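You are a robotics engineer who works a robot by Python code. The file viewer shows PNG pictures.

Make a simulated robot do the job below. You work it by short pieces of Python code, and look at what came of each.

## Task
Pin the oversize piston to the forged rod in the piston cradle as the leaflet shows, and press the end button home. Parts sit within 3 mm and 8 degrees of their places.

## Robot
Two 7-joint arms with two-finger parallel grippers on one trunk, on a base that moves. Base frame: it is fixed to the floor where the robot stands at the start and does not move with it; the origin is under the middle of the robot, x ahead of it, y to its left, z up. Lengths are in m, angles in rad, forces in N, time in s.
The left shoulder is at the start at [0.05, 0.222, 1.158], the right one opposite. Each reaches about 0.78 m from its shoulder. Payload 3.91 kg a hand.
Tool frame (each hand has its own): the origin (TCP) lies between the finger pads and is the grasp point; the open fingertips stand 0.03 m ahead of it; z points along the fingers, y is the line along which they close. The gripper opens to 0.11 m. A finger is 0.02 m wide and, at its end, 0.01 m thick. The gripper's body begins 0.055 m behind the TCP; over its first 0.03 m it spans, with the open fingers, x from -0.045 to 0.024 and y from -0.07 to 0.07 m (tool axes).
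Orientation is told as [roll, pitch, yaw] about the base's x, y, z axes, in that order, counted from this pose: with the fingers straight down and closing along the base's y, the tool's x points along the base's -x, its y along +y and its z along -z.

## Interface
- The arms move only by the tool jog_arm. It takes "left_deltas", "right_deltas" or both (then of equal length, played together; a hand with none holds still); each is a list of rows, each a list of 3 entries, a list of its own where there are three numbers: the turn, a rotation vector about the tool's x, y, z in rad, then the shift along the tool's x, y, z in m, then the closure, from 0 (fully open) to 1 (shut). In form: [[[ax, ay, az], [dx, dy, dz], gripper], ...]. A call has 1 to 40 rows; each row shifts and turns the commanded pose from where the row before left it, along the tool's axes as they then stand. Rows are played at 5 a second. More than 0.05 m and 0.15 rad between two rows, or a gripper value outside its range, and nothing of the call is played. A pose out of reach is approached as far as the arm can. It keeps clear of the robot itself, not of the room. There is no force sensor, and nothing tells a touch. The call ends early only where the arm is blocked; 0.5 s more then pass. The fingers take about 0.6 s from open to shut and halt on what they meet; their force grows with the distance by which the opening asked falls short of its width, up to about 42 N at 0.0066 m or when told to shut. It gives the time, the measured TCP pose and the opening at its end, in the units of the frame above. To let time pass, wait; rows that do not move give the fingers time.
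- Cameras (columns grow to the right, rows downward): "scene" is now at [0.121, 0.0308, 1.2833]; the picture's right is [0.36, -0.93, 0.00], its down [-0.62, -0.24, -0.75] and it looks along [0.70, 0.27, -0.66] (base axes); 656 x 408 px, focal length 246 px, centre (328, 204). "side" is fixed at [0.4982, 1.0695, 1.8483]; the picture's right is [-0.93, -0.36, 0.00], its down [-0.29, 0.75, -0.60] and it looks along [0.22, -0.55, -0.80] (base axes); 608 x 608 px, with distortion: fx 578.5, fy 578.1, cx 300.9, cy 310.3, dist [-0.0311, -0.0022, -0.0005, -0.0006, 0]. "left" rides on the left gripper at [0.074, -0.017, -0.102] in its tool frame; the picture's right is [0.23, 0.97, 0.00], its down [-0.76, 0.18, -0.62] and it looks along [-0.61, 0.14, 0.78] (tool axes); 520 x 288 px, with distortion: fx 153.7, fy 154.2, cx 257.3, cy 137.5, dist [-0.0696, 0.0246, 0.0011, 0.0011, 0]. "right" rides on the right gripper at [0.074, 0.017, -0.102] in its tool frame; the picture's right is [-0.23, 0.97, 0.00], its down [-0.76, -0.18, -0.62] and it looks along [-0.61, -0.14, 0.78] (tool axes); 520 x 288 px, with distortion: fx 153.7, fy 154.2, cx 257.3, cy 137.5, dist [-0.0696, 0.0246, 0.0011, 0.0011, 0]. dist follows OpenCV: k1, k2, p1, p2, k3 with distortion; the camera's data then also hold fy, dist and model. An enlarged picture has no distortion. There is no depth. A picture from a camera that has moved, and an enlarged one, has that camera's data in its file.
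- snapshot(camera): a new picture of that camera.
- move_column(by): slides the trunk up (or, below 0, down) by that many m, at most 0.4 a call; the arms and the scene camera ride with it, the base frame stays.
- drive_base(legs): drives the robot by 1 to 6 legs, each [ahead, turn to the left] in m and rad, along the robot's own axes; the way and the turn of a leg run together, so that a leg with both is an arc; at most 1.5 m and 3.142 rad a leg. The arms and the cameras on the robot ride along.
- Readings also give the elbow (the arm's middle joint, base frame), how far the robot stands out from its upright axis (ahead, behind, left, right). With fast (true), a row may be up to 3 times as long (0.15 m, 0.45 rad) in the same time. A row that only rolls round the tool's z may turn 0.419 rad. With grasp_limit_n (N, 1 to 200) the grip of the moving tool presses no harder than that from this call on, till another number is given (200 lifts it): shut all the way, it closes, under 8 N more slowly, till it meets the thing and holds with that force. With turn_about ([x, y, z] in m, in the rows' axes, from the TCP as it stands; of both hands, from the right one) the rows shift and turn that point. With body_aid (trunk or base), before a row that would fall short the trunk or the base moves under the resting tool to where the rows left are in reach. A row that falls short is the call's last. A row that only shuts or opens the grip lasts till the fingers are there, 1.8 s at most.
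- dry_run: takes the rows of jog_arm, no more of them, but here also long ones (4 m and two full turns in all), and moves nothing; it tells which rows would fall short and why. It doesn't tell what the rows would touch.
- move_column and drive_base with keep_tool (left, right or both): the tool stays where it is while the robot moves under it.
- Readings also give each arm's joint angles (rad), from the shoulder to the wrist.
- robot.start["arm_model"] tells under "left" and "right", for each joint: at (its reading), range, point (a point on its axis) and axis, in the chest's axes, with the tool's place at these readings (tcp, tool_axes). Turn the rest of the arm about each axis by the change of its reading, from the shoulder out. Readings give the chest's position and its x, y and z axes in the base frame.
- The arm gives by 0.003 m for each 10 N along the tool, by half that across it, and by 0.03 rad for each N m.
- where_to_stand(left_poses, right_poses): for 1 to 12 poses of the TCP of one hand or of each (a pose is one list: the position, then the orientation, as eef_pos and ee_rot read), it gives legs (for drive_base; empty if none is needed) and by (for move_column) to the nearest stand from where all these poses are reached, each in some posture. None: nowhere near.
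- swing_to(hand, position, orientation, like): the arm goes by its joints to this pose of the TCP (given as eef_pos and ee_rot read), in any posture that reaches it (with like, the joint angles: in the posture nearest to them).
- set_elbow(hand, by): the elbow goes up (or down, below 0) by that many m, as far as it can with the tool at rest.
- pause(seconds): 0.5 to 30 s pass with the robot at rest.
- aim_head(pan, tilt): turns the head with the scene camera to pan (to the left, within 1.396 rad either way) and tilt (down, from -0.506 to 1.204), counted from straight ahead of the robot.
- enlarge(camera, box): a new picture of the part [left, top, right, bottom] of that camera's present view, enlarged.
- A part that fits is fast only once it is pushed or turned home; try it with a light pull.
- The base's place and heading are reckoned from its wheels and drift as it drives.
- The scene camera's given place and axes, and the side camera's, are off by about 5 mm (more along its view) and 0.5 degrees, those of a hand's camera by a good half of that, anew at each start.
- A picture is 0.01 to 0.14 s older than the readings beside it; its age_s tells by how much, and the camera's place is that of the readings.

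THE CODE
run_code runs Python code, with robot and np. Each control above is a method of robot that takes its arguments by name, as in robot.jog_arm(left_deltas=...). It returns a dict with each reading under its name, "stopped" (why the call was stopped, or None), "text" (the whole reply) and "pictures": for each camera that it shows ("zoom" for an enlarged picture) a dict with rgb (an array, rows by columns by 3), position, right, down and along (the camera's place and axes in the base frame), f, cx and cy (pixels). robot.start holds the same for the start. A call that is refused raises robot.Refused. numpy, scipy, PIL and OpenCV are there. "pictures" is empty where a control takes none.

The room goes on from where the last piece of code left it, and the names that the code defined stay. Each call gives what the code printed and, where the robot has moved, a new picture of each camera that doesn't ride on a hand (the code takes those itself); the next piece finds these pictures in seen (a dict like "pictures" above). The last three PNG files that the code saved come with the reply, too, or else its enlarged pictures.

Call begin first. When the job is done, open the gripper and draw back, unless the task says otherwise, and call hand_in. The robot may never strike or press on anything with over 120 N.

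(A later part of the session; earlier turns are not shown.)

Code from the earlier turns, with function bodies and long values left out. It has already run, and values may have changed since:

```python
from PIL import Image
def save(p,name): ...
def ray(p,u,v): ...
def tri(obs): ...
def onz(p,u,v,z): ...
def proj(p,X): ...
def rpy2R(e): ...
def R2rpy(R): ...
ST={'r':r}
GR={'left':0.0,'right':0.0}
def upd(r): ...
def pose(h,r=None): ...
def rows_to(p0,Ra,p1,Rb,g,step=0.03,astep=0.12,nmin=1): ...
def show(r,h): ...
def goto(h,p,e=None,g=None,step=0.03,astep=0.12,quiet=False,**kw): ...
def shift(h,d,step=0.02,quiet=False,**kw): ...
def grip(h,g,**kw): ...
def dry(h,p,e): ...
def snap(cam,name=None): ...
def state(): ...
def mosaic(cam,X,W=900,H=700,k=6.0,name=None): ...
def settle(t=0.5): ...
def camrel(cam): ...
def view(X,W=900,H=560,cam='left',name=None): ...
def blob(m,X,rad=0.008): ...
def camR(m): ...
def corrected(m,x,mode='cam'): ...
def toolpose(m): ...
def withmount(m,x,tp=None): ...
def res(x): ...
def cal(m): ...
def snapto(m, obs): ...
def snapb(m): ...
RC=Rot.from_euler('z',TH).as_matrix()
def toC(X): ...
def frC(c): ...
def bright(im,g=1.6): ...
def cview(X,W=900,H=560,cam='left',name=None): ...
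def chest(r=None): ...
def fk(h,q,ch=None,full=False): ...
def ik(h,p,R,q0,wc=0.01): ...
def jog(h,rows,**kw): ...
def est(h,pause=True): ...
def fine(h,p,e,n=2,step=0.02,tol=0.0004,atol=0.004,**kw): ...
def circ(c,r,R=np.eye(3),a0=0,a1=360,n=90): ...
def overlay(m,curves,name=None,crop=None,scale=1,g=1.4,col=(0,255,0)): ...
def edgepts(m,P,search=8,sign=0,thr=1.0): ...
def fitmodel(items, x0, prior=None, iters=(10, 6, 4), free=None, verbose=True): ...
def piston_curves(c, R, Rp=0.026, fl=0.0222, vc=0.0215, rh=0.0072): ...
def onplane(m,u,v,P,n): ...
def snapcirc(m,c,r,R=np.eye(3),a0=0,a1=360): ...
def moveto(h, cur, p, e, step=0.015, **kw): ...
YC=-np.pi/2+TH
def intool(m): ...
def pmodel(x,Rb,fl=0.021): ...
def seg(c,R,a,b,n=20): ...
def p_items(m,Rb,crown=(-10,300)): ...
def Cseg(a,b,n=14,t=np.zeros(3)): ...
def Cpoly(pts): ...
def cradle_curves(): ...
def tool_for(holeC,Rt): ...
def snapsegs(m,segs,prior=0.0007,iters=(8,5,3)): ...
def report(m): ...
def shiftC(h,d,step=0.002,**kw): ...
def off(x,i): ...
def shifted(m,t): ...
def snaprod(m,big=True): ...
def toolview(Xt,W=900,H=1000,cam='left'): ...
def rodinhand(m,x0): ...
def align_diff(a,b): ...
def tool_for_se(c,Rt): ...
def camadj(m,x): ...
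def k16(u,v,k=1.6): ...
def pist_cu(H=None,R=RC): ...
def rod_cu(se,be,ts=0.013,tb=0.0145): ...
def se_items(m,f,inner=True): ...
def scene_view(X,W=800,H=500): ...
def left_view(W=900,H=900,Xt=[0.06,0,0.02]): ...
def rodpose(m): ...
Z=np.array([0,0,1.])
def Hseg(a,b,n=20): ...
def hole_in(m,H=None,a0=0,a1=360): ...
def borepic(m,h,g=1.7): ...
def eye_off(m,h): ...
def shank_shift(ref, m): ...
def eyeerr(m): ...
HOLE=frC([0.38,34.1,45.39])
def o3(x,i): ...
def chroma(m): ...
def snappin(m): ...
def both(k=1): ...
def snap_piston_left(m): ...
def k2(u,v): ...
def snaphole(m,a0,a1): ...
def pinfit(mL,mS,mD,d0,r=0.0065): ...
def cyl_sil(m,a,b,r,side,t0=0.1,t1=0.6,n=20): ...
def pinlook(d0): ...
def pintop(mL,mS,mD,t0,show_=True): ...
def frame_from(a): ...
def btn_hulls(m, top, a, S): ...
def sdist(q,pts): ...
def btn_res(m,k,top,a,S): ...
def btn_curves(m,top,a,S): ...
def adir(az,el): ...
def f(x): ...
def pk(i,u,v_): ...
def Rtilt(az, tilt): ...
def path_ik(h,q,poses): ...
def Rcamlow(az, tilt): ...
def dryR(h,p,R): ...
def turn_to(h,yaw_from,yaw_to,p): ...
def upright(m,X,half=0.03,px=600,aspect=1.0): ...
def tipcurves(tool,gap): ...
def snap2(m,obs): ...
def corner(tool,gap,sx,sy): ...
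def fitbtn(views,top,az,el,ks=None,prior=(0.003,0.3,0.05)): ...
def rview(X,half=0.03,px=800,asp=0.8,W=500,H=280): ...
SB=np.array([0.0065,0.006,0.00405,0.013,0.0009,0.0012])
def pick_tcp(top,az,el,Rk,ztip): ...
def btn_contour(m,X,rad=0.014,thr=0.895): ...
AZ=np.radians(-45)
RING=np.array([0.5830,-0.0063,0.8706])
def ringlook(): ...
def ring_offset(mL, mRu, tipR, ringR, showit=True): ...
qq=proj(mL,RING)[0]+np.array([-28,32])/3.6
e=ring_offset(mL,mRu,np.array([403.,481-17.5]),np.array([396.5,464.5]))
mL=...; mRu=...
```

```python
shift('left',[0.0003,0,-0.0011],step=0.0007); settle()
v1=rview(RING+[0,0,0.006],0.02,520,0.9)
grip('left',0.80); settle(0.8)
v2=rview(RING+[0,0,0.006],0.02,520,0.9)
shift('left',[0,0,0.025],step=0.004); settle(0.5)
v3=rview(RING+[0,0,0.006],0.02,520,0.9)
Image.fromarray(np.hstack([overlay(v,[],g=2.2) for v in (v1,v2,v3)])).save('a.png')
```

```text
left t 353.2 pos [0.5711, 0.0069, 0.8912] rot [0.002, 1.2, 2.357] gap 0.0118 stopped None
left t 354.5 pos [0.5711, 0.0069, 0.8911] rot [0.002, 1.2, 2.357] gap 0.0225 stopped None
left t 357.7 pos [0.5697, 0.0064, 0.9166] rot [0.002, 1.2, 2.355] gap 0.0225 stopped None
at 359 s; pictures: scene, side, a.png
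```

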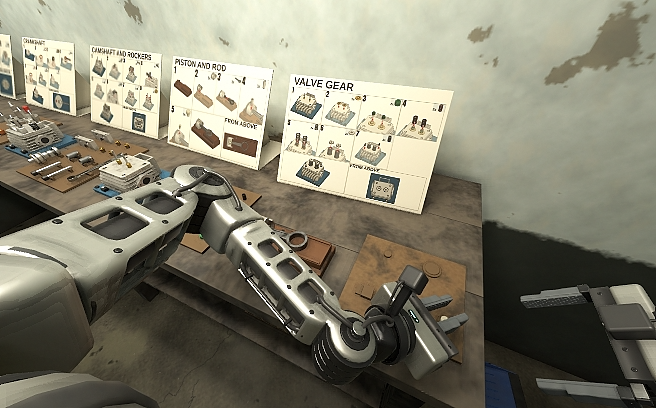

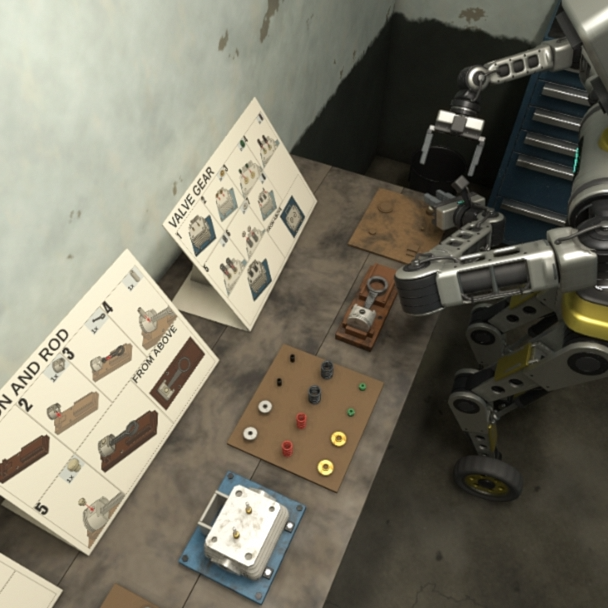

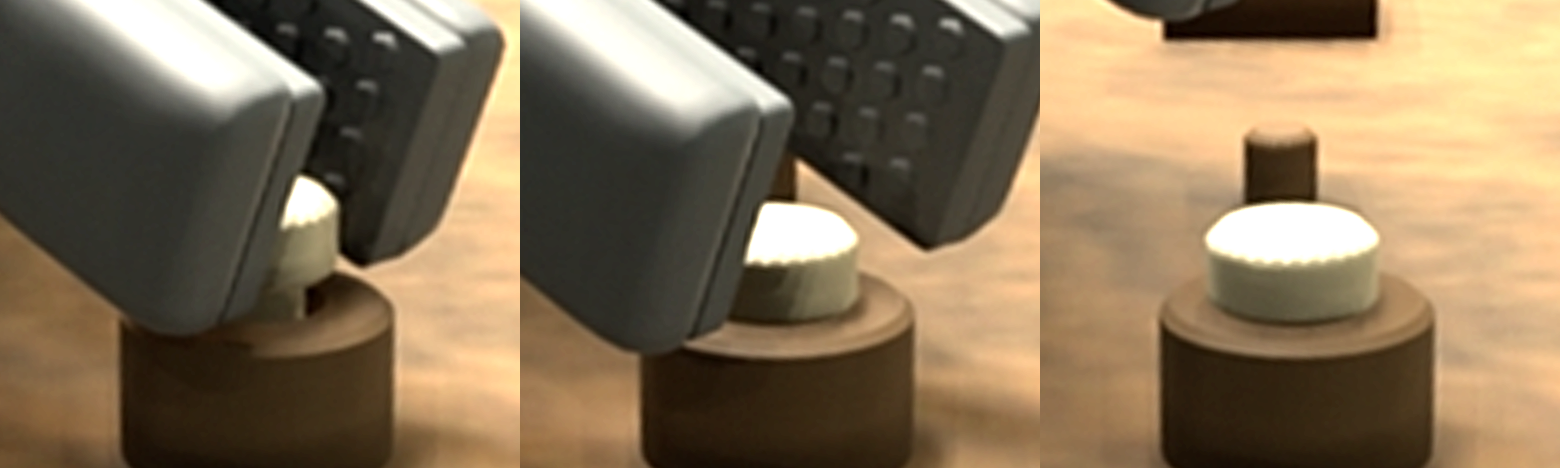

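```python
shift('left',[0,0,0.065],step=0.01)
for t_ in (46,23,0):
    Rt_=Rtilt(AZ,np.radians(t_)); tg=RING+[0.005,0.02,0.095]-Rt_@np.array([0,0,0.03])
    if not dryR('left',tg,Rt_): raise RuntimeError
    r=goto('left',tg,Rt_,step=0.01,astep=0.04); print('   ',r['left_joint angles'],r['left_elbow'],r['chest position'][2])
turn_to('left',AZ-np.pi,YC,[0.588,0.01,0.99])
Rt=rpy2R([0,0,YC]); BH=RING+[0,0.0008,0.006]
GR['left']=0.775
def btcp(ztip): return BH*[1,1,0]-Rt@[0.0025,-0.0003,0]+[0,0,RING[2]+0.0294+ztip]
goto('left',btcp(0.04),Rt,step=0.01)
p0,Ra=est('left'); cur=moveto('left',(p0,Ra),btcp(0.014),Rt,step=0.005)
mL=cview(BH,400,400); mRu=rview(RING+[0,0,0.01],0.025,900,0.8); gap=ST['r']['left_finger_gap']
for sx in(-1,1):
    for sy in(-1,1): print(sx,sy,proj(mRu,corner(mL['tool'],gap,sx,sy))[0])
a=overlay(mL,btn_curves(mL,BH,-Z,SB)[:1],crop=[20,20,380,380],scale=2,g=1.3); b=overlay(mRu,btn_curves(mRu,BH,-Z,SB)[:1]+tipcurves(mL['tool'],gap),g=2)
Image.fromarray(np.hstack([b,a])).save('a.png')
```

```text
left t 360.4 pos [0.5692, 0.0068, 0.9819] rot [0.002, 1.198, 2.357] gap 0.0225 stopped None
every row is in reach
left t 362.9 pos [0.5719, 0.028, 0.9858] rot [0.001, 0.811, 2.354] gap 0.0225 stopped None
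    [1.634, 0.384, -1.792, 2.306, 0.668, -1.121, -1.747] [0.5495, 0.3989, 1.1711] 1.1587
every row is in reach
left t 365.4 pos [0.5815, 0.022, 0.9919] rot [0.0, 0.394, 2.356] gap 0.0225 stopped None
    [1.77, 0.241, -1.714, 2.016, 1.361, -1.187, -2.093] [0.5573, 0.3568, 1.2151] 1.1587
every row is in reach
left t 367.9 pos [0.5866, 0.0154, 0.9966] rot [0.002, 0.004, 2.355] gap 0.0225 stopped None
    [1.761, 0.051, -1.674, 1.635, 1.756, -1.464, -2.375] [0.5629, 0.2986, 1.2149] 1.1587
left t 373.5 pos [0.5884, 0.0099, 0.9896] rot [-0.003, 0.007, -1.627] gap 0.0225 stopped None
   q [1.908, -0.007, -1.848, 1.607, 1.911, -1.302, -0.12] elbow [0.5514, 0.2874, 1.2509] chest z 1.1577
left t 375.1 pos [0.5809, -0.0097, 0.9407] rot [0.0, -0.001, -1.627] gap 0.0247 stopped None
left t 377.2 pos [0.5846, -0.0068, 0.9134] rot [0.002, -0.001, -1.619] gap 0.0247 stopped None
-1 -1 [231.7915 352.163 ]
-1 1 [731.9815 347.5153]
1 -1 [238.6712 252.5119]
1 1 [704.7838 248.3895]
at 378 s; pictures: scene, side, a.png
```

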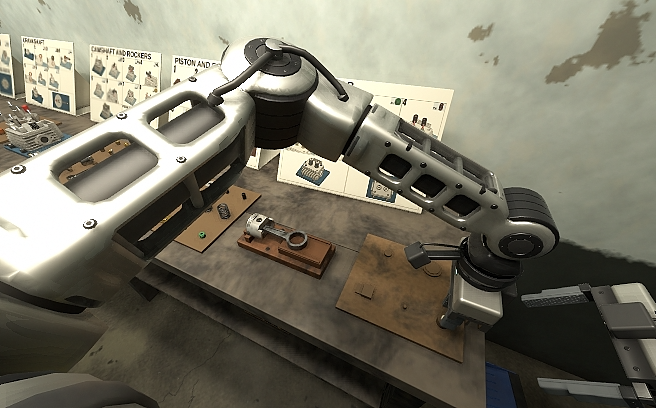

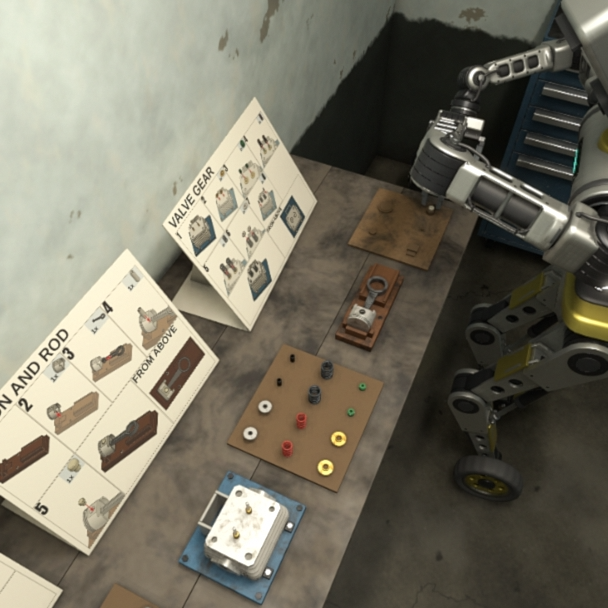

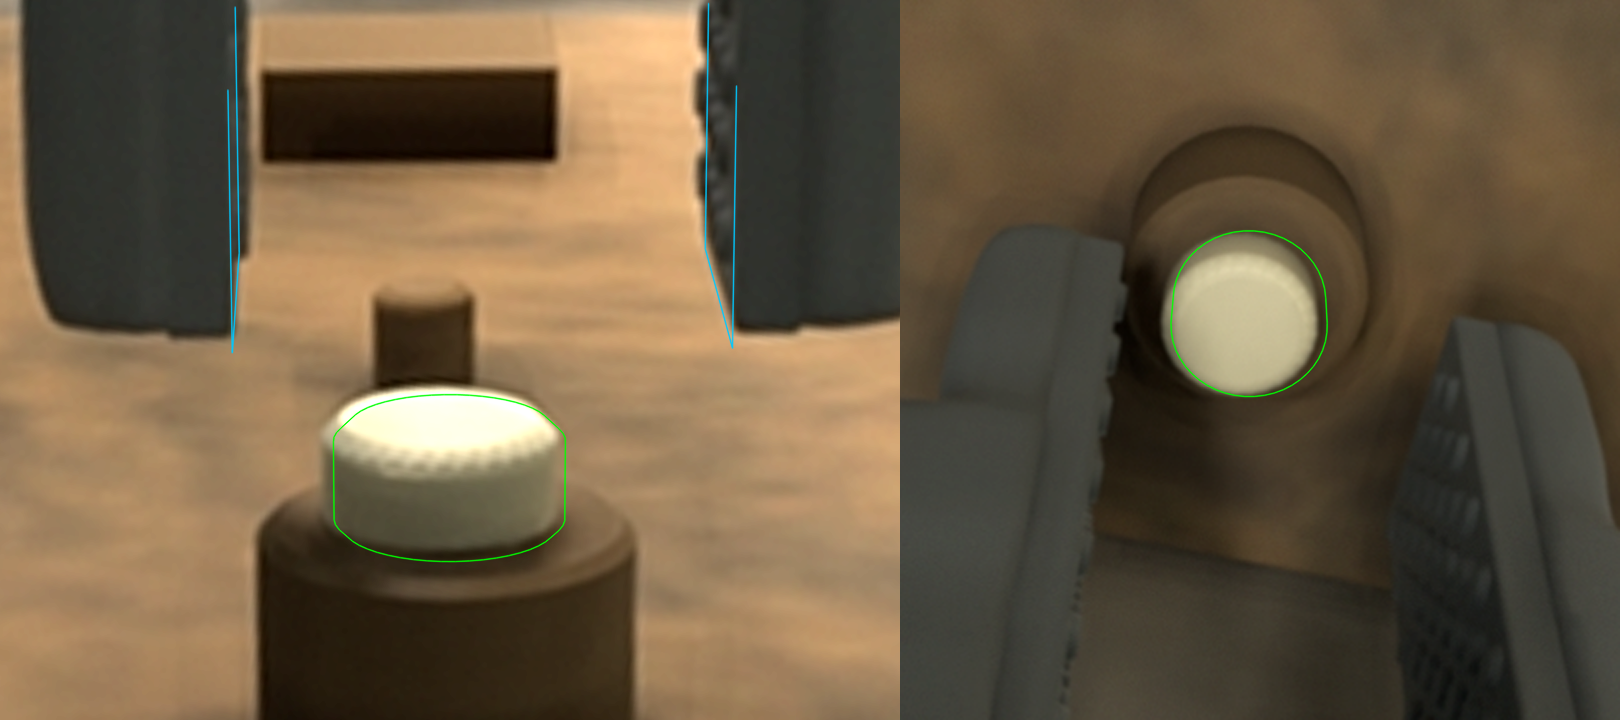

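```python
print(mL['tool'][0])
shift('left',[-0.0018,-0.0003,-0.012],step=0.0025)
def gl():
    mL=cview(BH,400,400); mRu=rview(RING+[0,0,0.006],0.025,900,0.8); gap=ST['r']['left_finger_gap']; print(mL['tool'][0],R2rpy(mL['tool'][1])-[0,0,YC])
    a=overlay(mL,[],crop=[20,20,380,380],scale=2,g=1.6); b=overlay(mRu,tipcurves(mL['tool'],gap),g=2.2)
    Image.fromarray(np.hstack([b,a])).save('a.png'); return mL,mRu
mL,mRu=gl()
```

```text
[ 0.5844 -0.0065  0.9136]
left t 379.6 pos [0.5837, -0.0073, 0.9005] rot [0.002, -0.001, -1.619] gap 0.0247 stopped None
[ 0.583  -0.0076  0.9009] [ 0.0018 -0.001   0.0042]
at 381 s; pictures: scene, side, a.png
```

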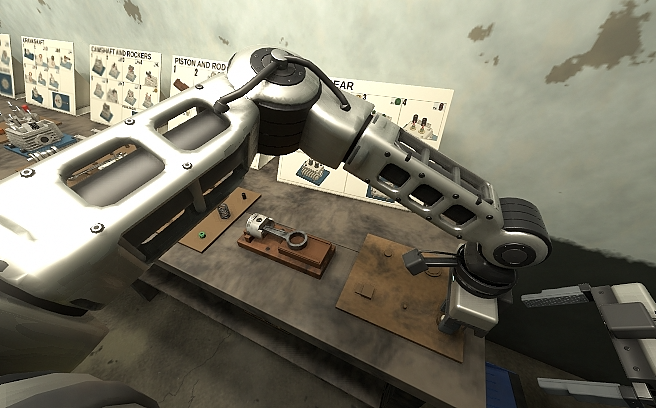

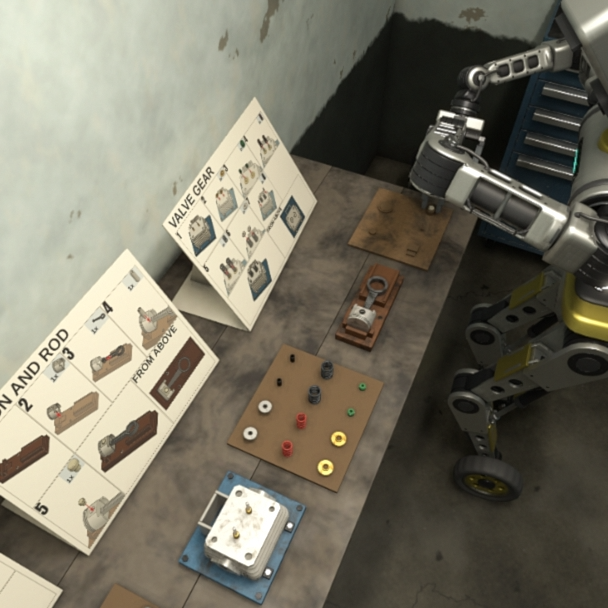

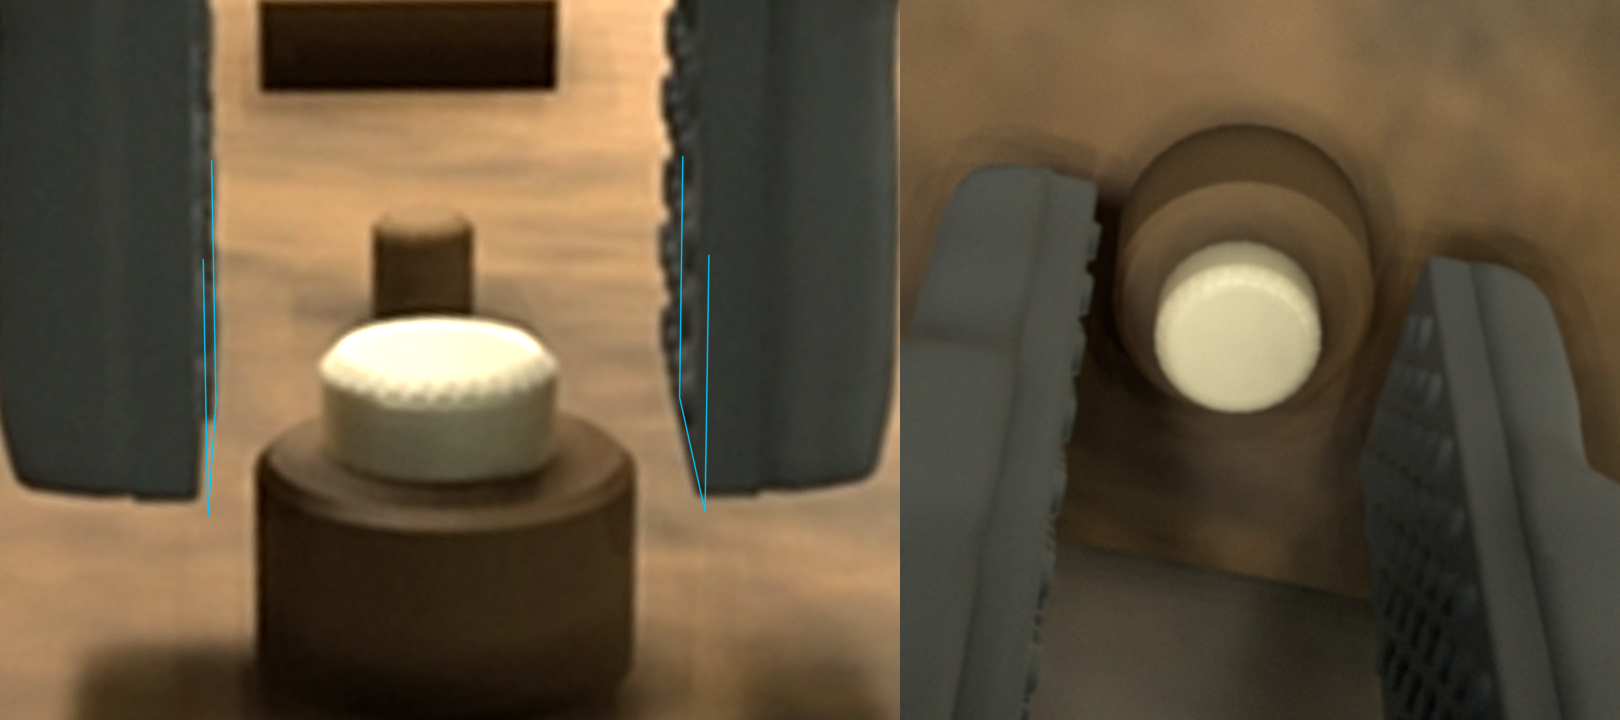

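```python
grip('left',1.0,grasp_limit_n=6); settle(0.8)
grip('left',1.0,grasp_limit_n=16); settle(0.5)
shift('left',[0,0,0.016],step=0.002)
mL=toolview([0.002,0,0.03],400,400); mRu=rview(RING+[0,0,0.014],0.025,900,0.8); gap=ST['r']['left_finger_gap']; print(gap)
for sx in(-1,1):
    for sy in(-1,1): print(sx,sy,proj(mRu,corner(mL['tool'],gap,sx,sy))[0])
a=overlay(mL,[],crop=[110,110,290,290],scale=4,g=1.4); b=overlay(mRu,tipcurves(mL['tool'],gap),g=2.2)
Image.fromarray(np.hstack([b,a])).save('a.png')
```

```text
left t 381.7 pos [0.5836, -0.0072, 0.9005] rot [0.002, -0.001, -1.619] gap 0.012 stopped None
left t 383.0 pos [0.5836, -0.0073, 0.9005] rot [0.002, -0.001, -1.619] gap 0.0116 stopped None
left t 385.6 pos [0.5829, -0.0077, 0.9179] rot [0.002, 0.001, -1.619] gap 0.0116 stopped None
0.0116
-1 -1 [336.4958 359.8029]
-1 1 [592.5828 357.7773]
1 -1 [336.5116 264.1993]
1 1 [574.9252 262.4155]
at 387 s; pictures: scene, side, a.png
```

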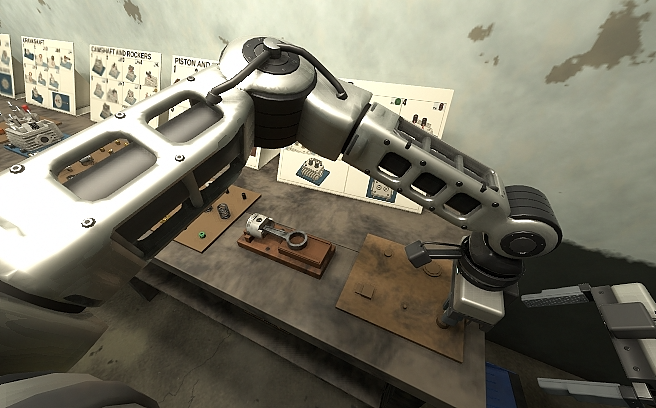

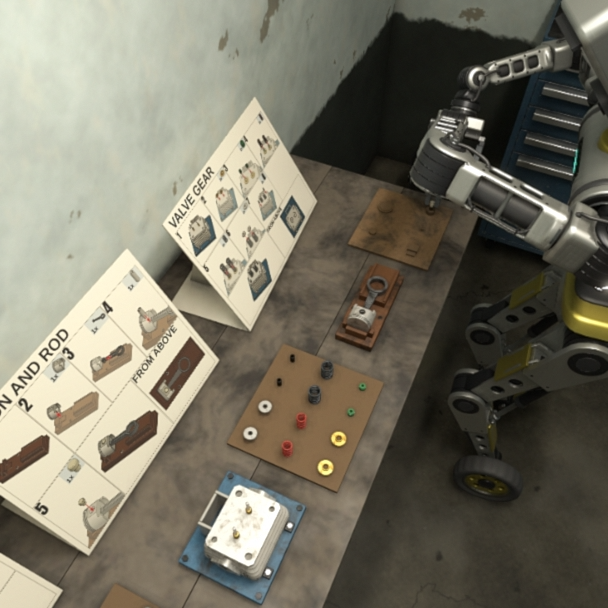

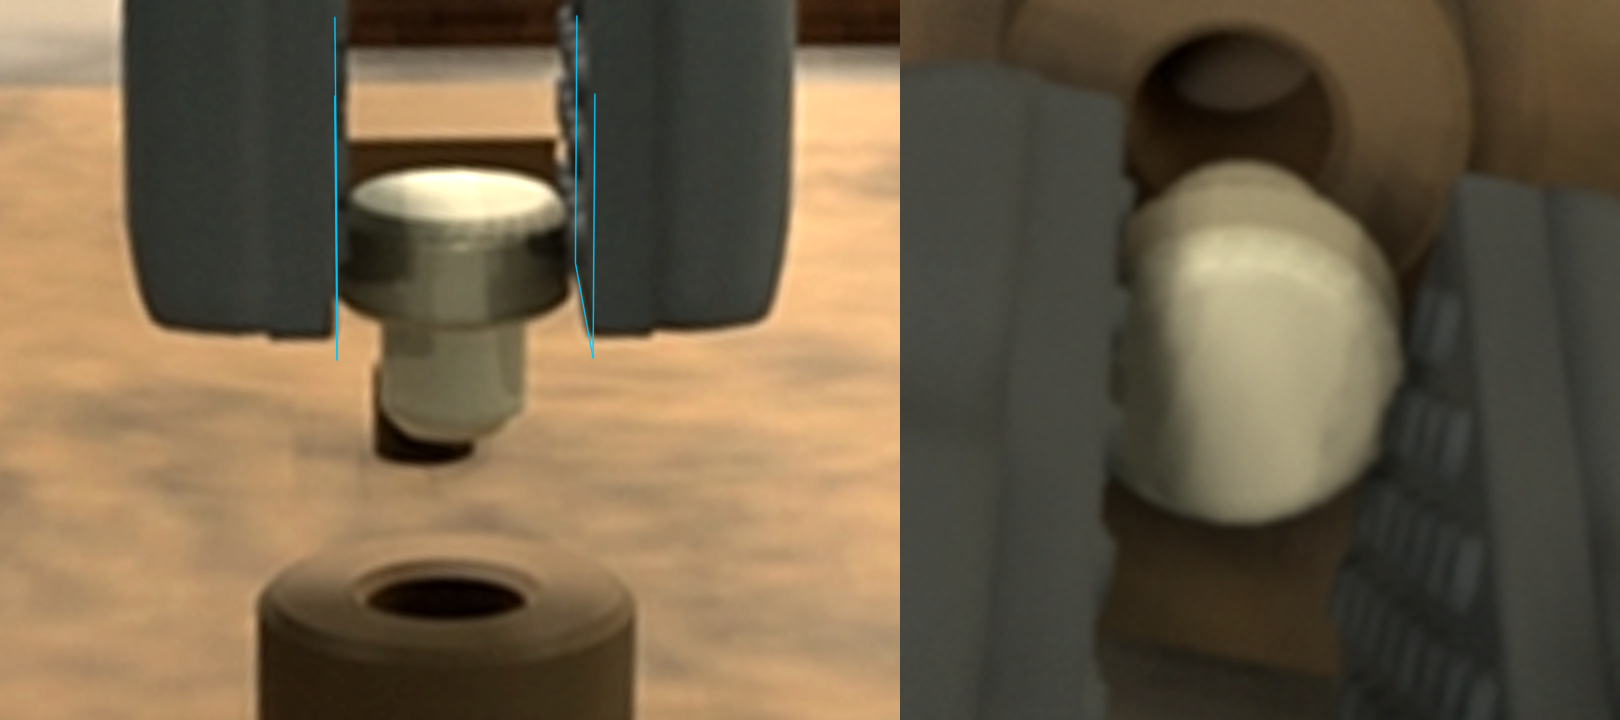

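```python
mRs=snap2(mRu,[(corner(mL['tool'],gap,-1,-1),np.array([333,338.])),(corner(mL['tool'],gap,-1,1),np.array([592,335.]))])
p,R=mL['tool']
def bcirc(top,a,z,r,a0,a1,n=40):
    e=np.cross([0,1.,0],-a); e/=np.linalg.norm(e); return circ(top+a*z,r,np.stack([e,np.cross(-a,e),-a],1),a0,a1,n)
def ax2(x): a=np.array([x[3],x[4],-1.]); return a/np.linalg.norm(a)
t0_=tri([(mL,110+340/4,110+380/4),(mRs,456,194)])[0]; print(R.T@(t0_-p)*1000)
it=[(mL,lambda x:bcirc(x[:3],ax2(x),0.0009,0.0065,235,330)),(mL,lambda x:bcirc(x[:3],ax2(x),0.0055,0.0065,10,55)),(mL,lambda x:bcirc(x[:3],ax2(x),0.0118,0.004,60,120)),
    (mRs,lambda x:bcirc(x[:3],ax2(x),0.0,0.0056,20,160)),(mRs,lambda x:bcirc(x[:3],ax2(x),0.013,0.0028,230,310)),
    (mRs,lambda x:cyl_sil(mRs,x[:3]+ax2(x)*0.008,x[:3]+ax2(x)*0.0115,0.004,1,0,1)),(mRs,lambda x:cyl_sil(mRs,x[:3]+ax2(x)*0.008,x[:3]+ax2(x)*0.0115,0.004,-1,0,1))]
xb_=fitmodel(it,np.r_[t0_,0,0],prior=[0.001]*3+[0.01,0.01],iters=(8,5,3))
topT=R.T@(xb_[:3]-p); aT=R.T@ax2(xb_); tipT=topT+aT*0.013; print('top',topT*1000,'tip',tipT*1000,aT)
a=overlay(mL,btn_curves(mL,xb_[:3],ax2(xb_),SB),crop=[110,110,290,290],scale=4,g=1.4); b=overlay(mRs,btn_curves(mRs,xb_[:3],ax2(xb_),SB),g=2.2)
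Image.fromarray(np.hstack([b,a])).save('a.png')
shift('left',[0,0,0.07],step=0.012)
goto('left',HOLE+[0,0,0.04]-Rt@tipT,Rt,step=0.025)
p0,Ra=est('left'); cur=moveto('left',(p0,Ra),HOLE+[0,0,0.012]-Rt@tipT,Rt,step=0.005)
Rr2=Rcamlow(np.radians(86),np.radians(45))
if dryR('right',[0.60,-0.10,0.99],Rr2):
    goto('right',[0.60,-0.10,0.99],Rr2,step=0.015,astep=0.05)
    if dryR('right',[0.615,0.18,0.975],Rr2):
        r=goto('right',[0.615,0.18,0.975],Rr2,step=0.02); print(r['right_joint angles'],r['right_elbow'],r['left_eef_pos'])
mRu=rview(HOLE+[0,0,0.005],0.04,900,0.8); overlay(mRu,[circ(HOLE,0.00663)],'b.png',g=1.6)
```

```text
cam shift [ 0.25  1.93 -1.79] res [ 0.3 -0.5 -0.3  0.5]
[ 1.6747 -0.1759 24.5822]
fit [583.1   -6.93 892.72   8.78  36.73] med px 0.75 n 237
top [ 0.8791 -0.3797 24.6194] tip [ 1.3821 -0.3098 37.6094] [0.0387 0.0054 0.9992]
left t 388.2 pos [0.5832, -0.0069, 0.9882] rot [0.003, -0.001, -1.618] gap 0.0116 stopped None
left t 391.9 pos [0.6317, 0.3825, 0.9916] rot [0.003, -0.001, -1.617] gap 0.0116 stopped None
left t 393.9 pos [0.6345, 0.3854, 0.9656] rot [-0.004, -0.003, -1.624] gap 0.0116 stopped None
every row is in reach
right t 395.2 pos [0.5999, -0.1005, 0.9883] rot [0.01, -0.78, 1.492] gap 0.1104 stopped None
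every row is in reach
right t 398.6 pos [0.6165, 0.1814, 0.9771] rot [0.006, -0.792, 1.495] gap 0.1104 stopped None
[1.145, 0.363, -1.257, 1.84, -1.82, 1.026, 3.007] [0.5391, -0.225, 1.048] [0.6345, 0.3854, 0.9658]
at 399 s; pictures: scene, side, a.png, b.png
```

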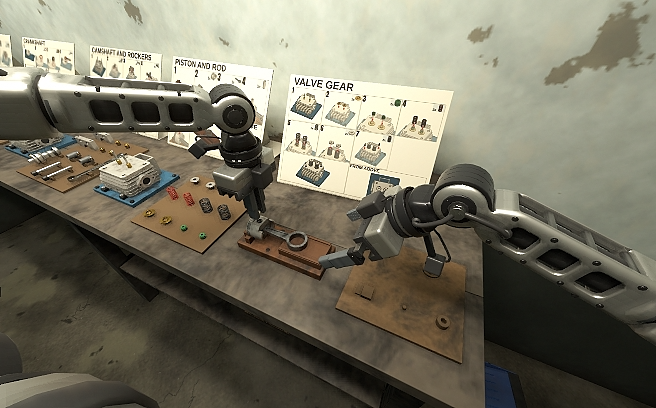

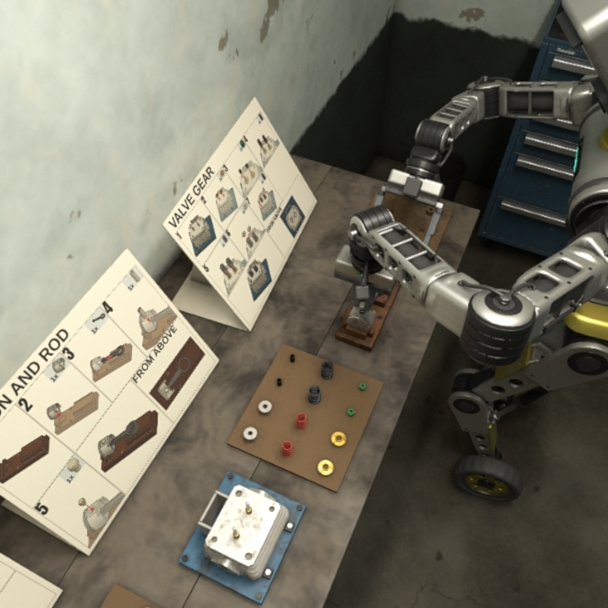

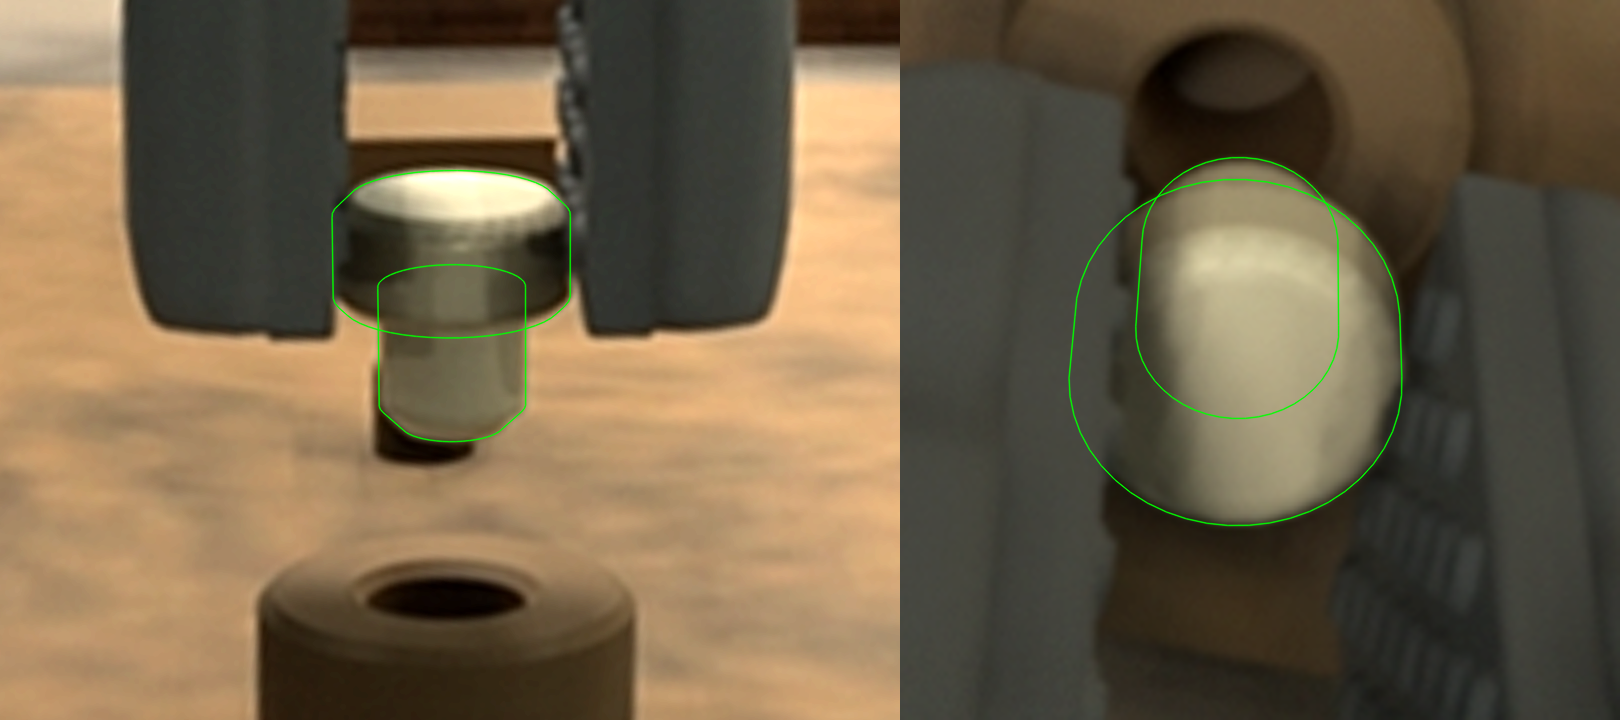

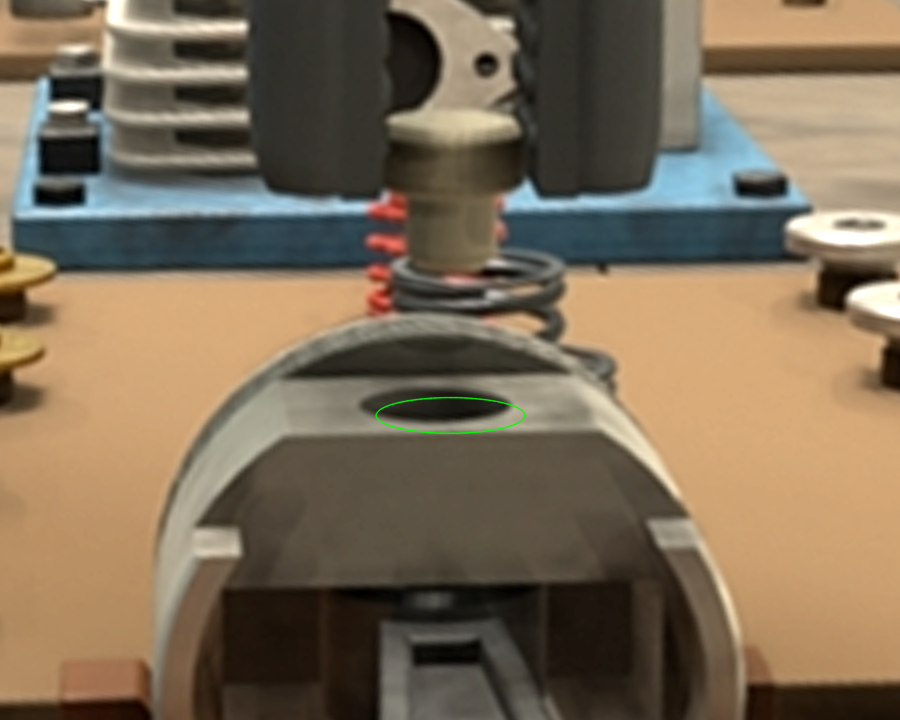

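```python
print(pose('left'),pose('right'),GR)
```

```text
(array([0.6345, 0.3854, 0.9658]), array([[ 0.0532,  0.9986, -0.0042],
       [ 0.9986, -0.0532, -0.0028],
       [-0.003 , -0.004 , -1.    ]])) (array([0.6165, 0.1809, 0.9773]), array([[-0.0524, -0.9975,  0.0483],
       [-0.6997,  0.0712,  0.7108],
       [-0.7125,  0.0035, -0.7017]])) {'left': 1.0, 'right': 0.0}
at 399 s; pictures: none, as the robot has not moved
```

```python
mL,mS,mD=pinlook(None)
p,R=mL['tool']
top=p+R@topT if np.abs(topT).max()<1 else p+R@topT/1000
print(topT,tipT,aT,SB)
print('top-HOLE',(toC(top)-toC(HOLE)))
aW=R@aT
cu=[circ(HOLE,0.00663,RC)]+[(c,(255,0,0)) for c in btn_curves(mL,top,aW,SB)]+tipcurves(mL['tool'],0.0116)
q=proj(mL,HOLE+[0,0,0.01])[0]
overlay(mL,cu,'a.png',crop=[q[0]-150,q[1]-150,q[0]+150,q[1]+150],scale=3)
q=proj(mS,HOLE+[0,0,0.01])[0]
cu=[circ(HOLE,0.00663,RC)]+[(c,(255,0,0)) for c in btn_curves(mS,top,aW,SB)]
overlay(mS,cu,'b.png',crop=[q[0]-100,q[1]-100,q[0]+100,q[1]+100],scale=4)
mR=rview(HOLE+[0,0,0.008],half=0.025,px=900)
save(mR,'c.png')
```

```text
left snap [ 1.57  0.2  -0.63]
rpy [-0.0036 -0.0037 -0.0028]
[ 0.0009 -0.0004  0.0246] [ 0.0014 -0.0003  0.0376] [0.0387 0.0054 0.9992] [0.0065 0.006  0.004  0.013  0.0009 0.0012]
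top-HOLE [ 1.3379  0.3347 24.1091]
at 400 s; pictures: scene, side, a.png, b.png, c.png
```

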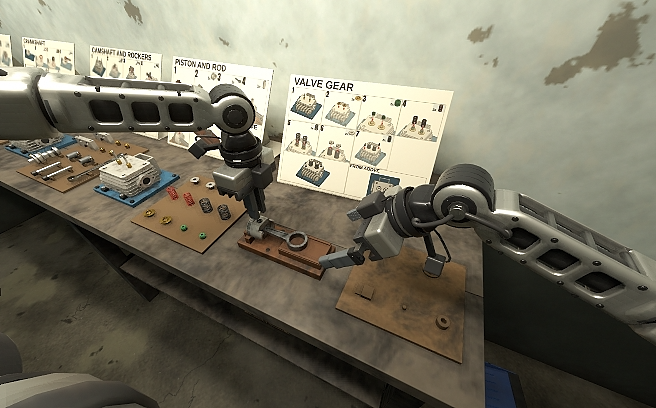

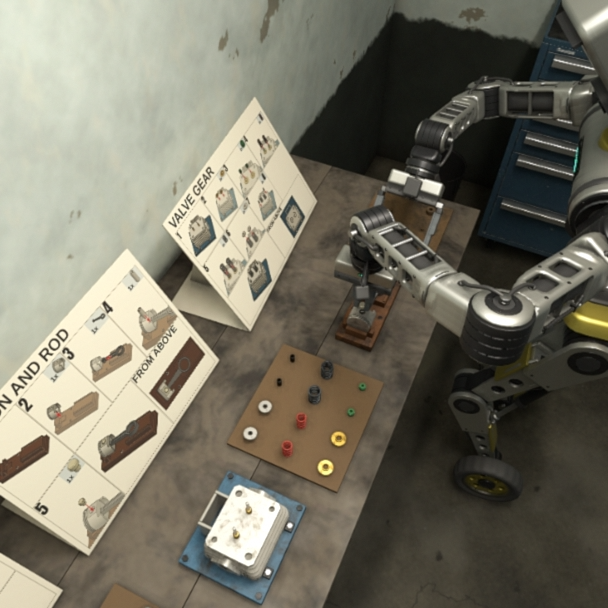

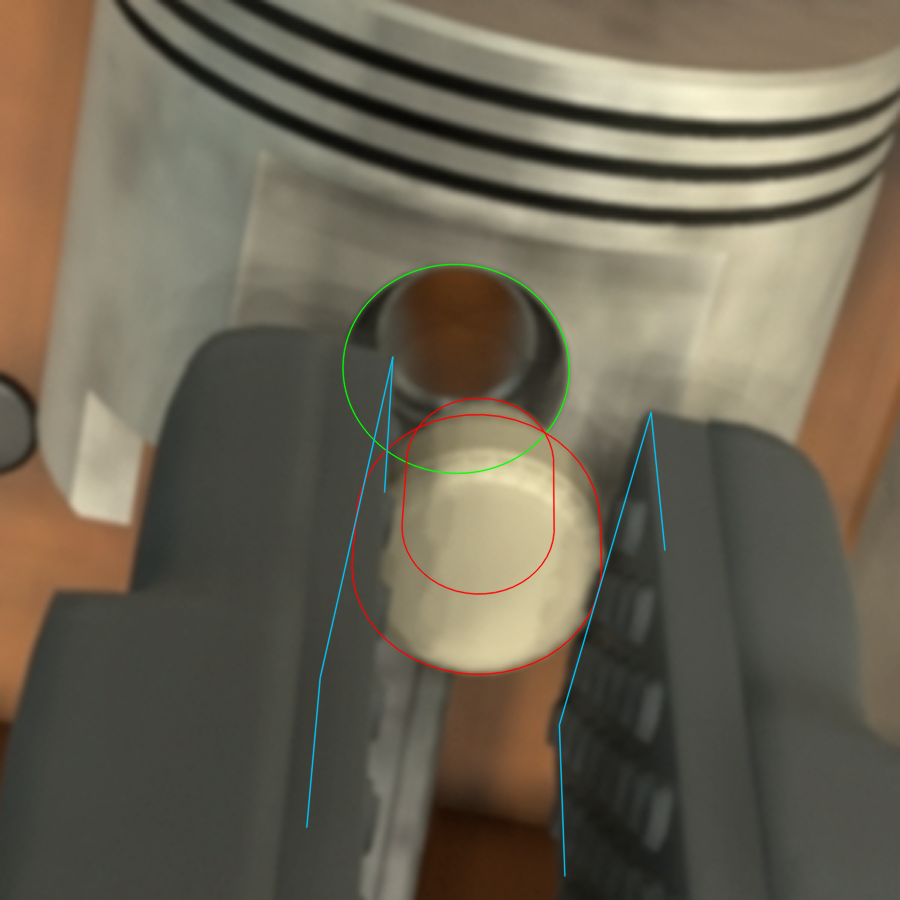

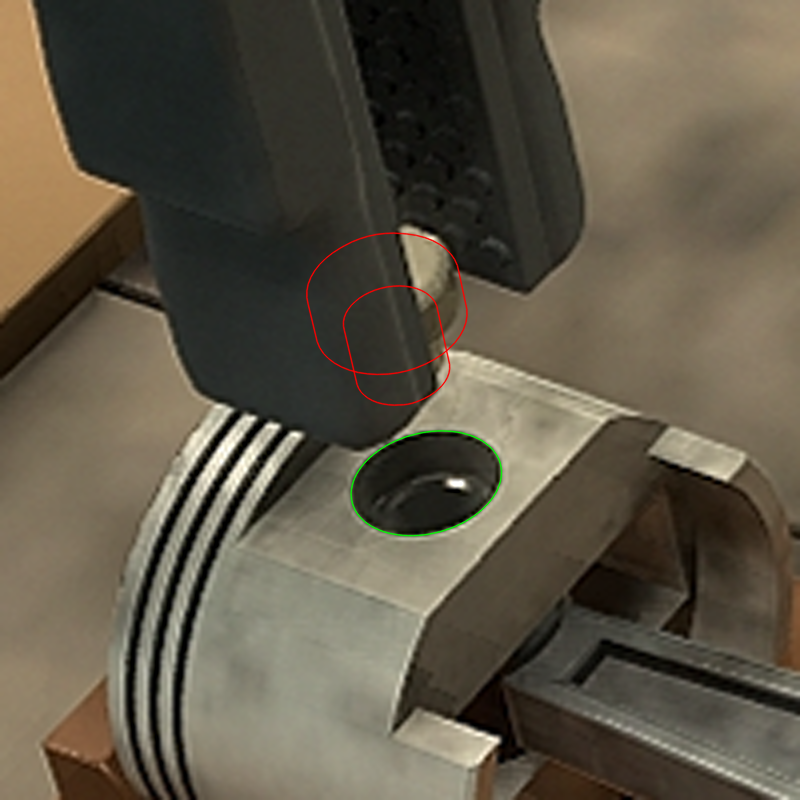

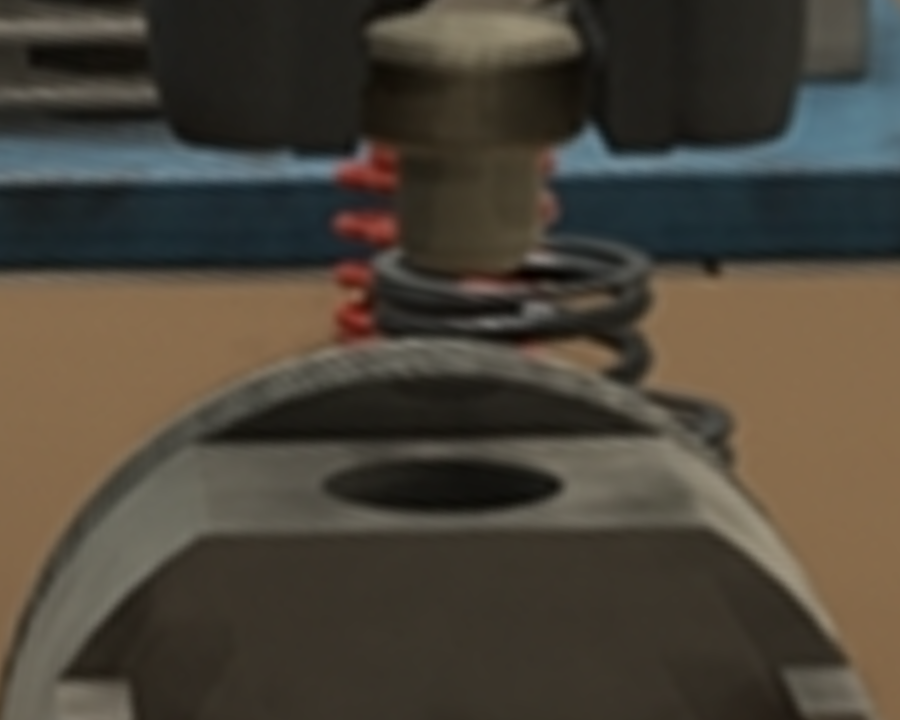

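```python
shiftC('left',[-1.4,-0.5,-8])
def btnlook(gap=0.0116,zc=0.005):
    mL,mS,mD=pinlook(None)
    p,R=mL['tool']; top=p+R@topT; aW=R@aT
    print('top-HOLE',(toC(top)-toC(HOLE)),'tip-HOLE',toC(p+R@tipT)-toC(HOLE),'tcp',toC(p)-toC(HOLE))
    cu=[circ(HOLE,0.00663,RC)]+[(c,(255,0,0)) for c in btn_curves(mL,top,aW,SB)]+tipcurves(mL['tool'],gap)
    q=proj(mL,HOLE+[0,0,zc])[0]
    overlay(mL,cu,'a.png',crop=[q[0]-150,q[1]-150,q[0]+150,q[1]+150],scale=3)
    q=proj(mS,HOLE+[0,0,zc])[0]
    cu=[circ(HOLE,0.00663,RC)]+[(c,(255,0,0)) for c in btn_curves(mS,top,aW,SB)]+tipcurves(mL['tool'],gap)
    overlay(mS,cu,'b.png',crop=[q[0]-100,q[1]-100,q[0]+100,q[1]+100],scale=4)
    mR=rview(HOLE+[0,0,zc],half=0.025,px=900)
    save(mR,'c.png')
    return mL,mS,mD,mR
mL,mS,mD,mR=btnlook()
```

```text
left t 401.4 pos [0.6326, 0.3856, 0.957] rot [-0.006, -0.003, -1.624] gap 0.0116 stopped None
left snap [ 0.25  0.04 -0.32]
rpy [-0.004  -0.0031 -0.0017]
top-HOLE [-0.8246  0.0469 16.1693] tip-HOLE [-0.8054  0.5093  3.1776] tcp [-0.3487 -0.7558 40.7896]
at 402 s; pictures: scene, side, a.png, b.png, c.png
```

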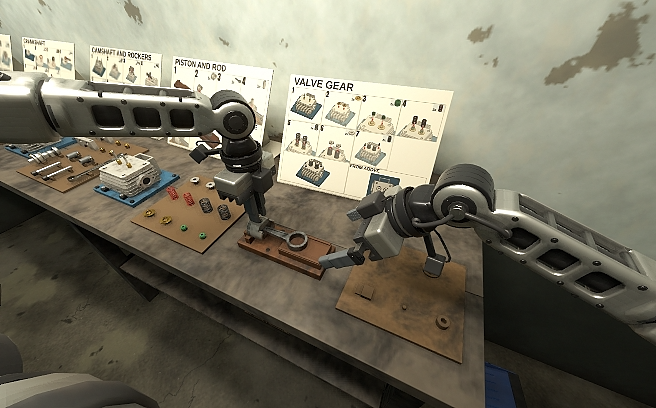

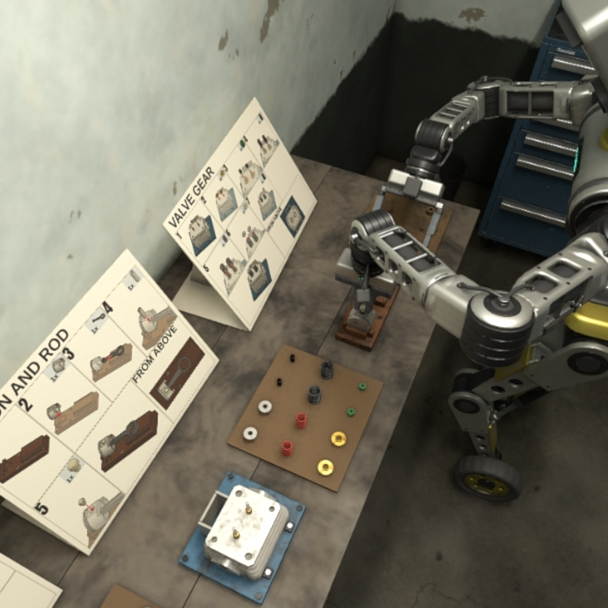

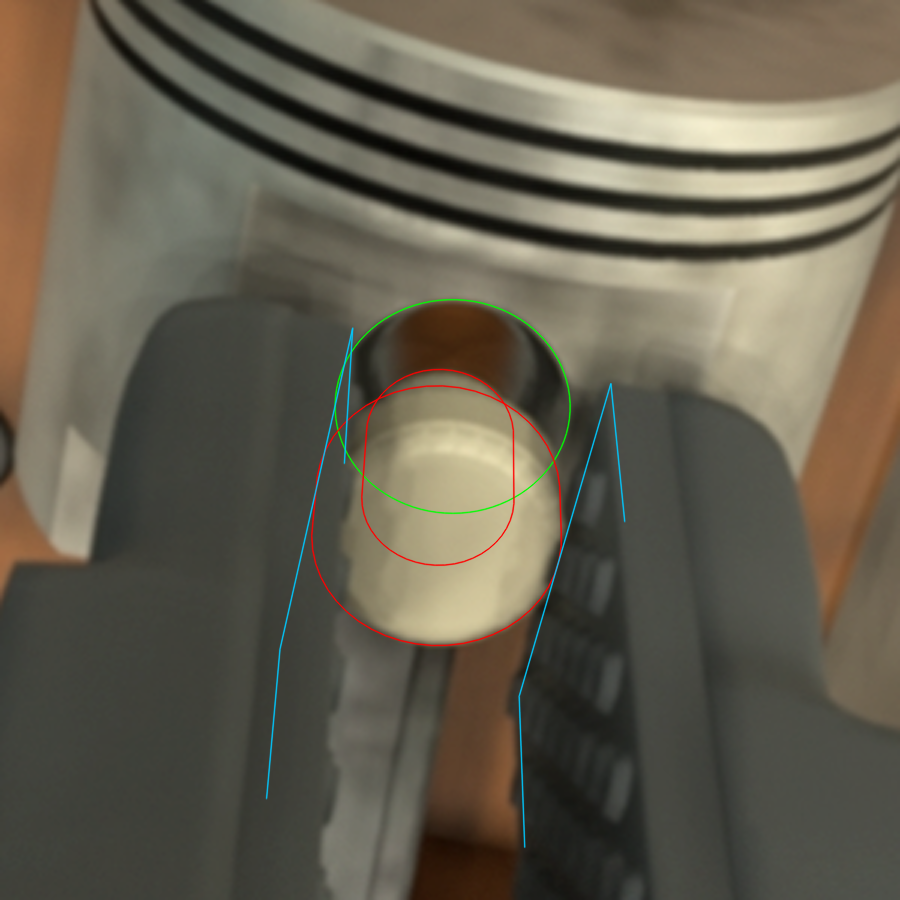

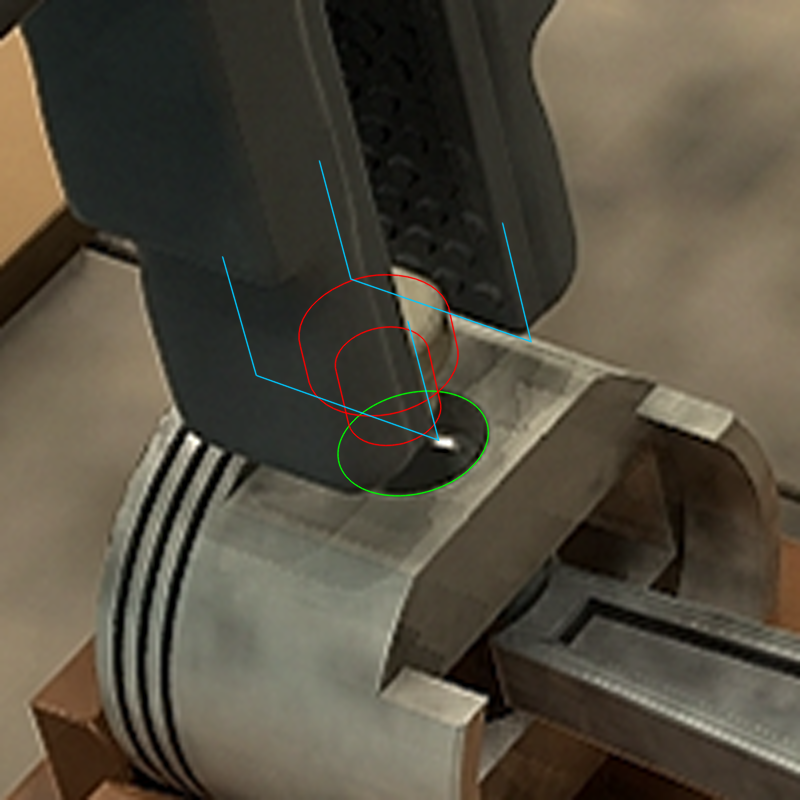

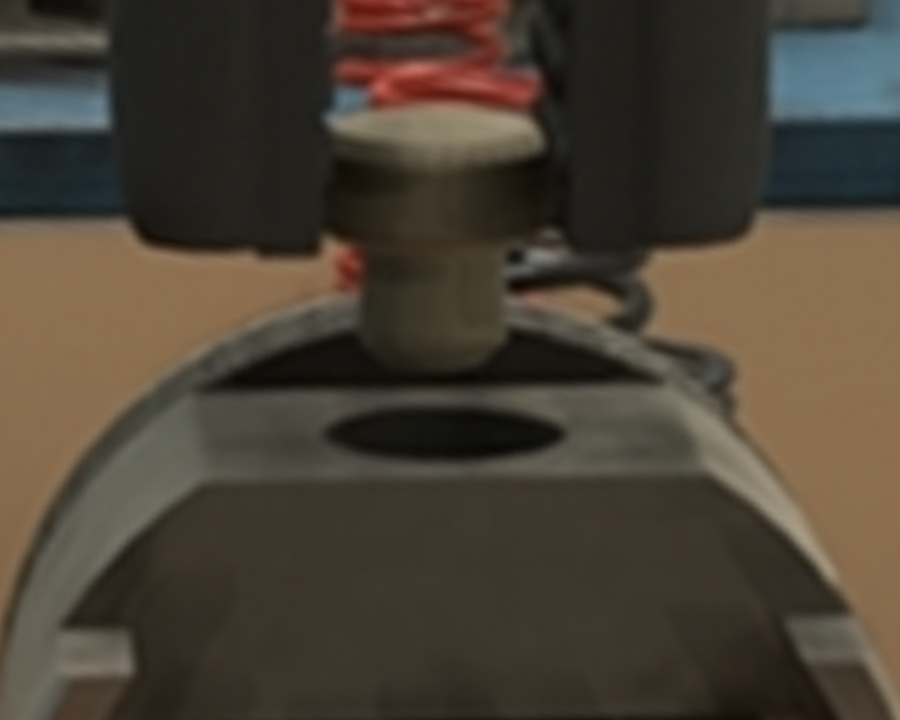

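```python
shiftC('left',[0.7,-0.6,0])
shiftC('left',[0,0,-5])
mL,mS,mD,mR=btnlook()
```

```text
left t 402.8 pos [0.634, 0.3842, 0.9579] rot [-0.004, -0.003, -1.624] gap 0.0116 stopped None
left t 403.7 pos [0.6343, 0.3836, 0.9513] rot [-0.004, -0.003, -1.624] gap 0.0116 stopped None
left snap [ 0.45 -0.39 -0.89]
rpy [-0.0037 -0.0028 -0.0014]
top-HOLE [ 0.3723 -0.7754 10.8779] tip-HOLE [ 0.3946 -0.3086 -2.1136] tcp [ 0.8422 -1.5866 35.4981]
at 405 s; pictures: scene, side, a.png, b.png, c.png
```

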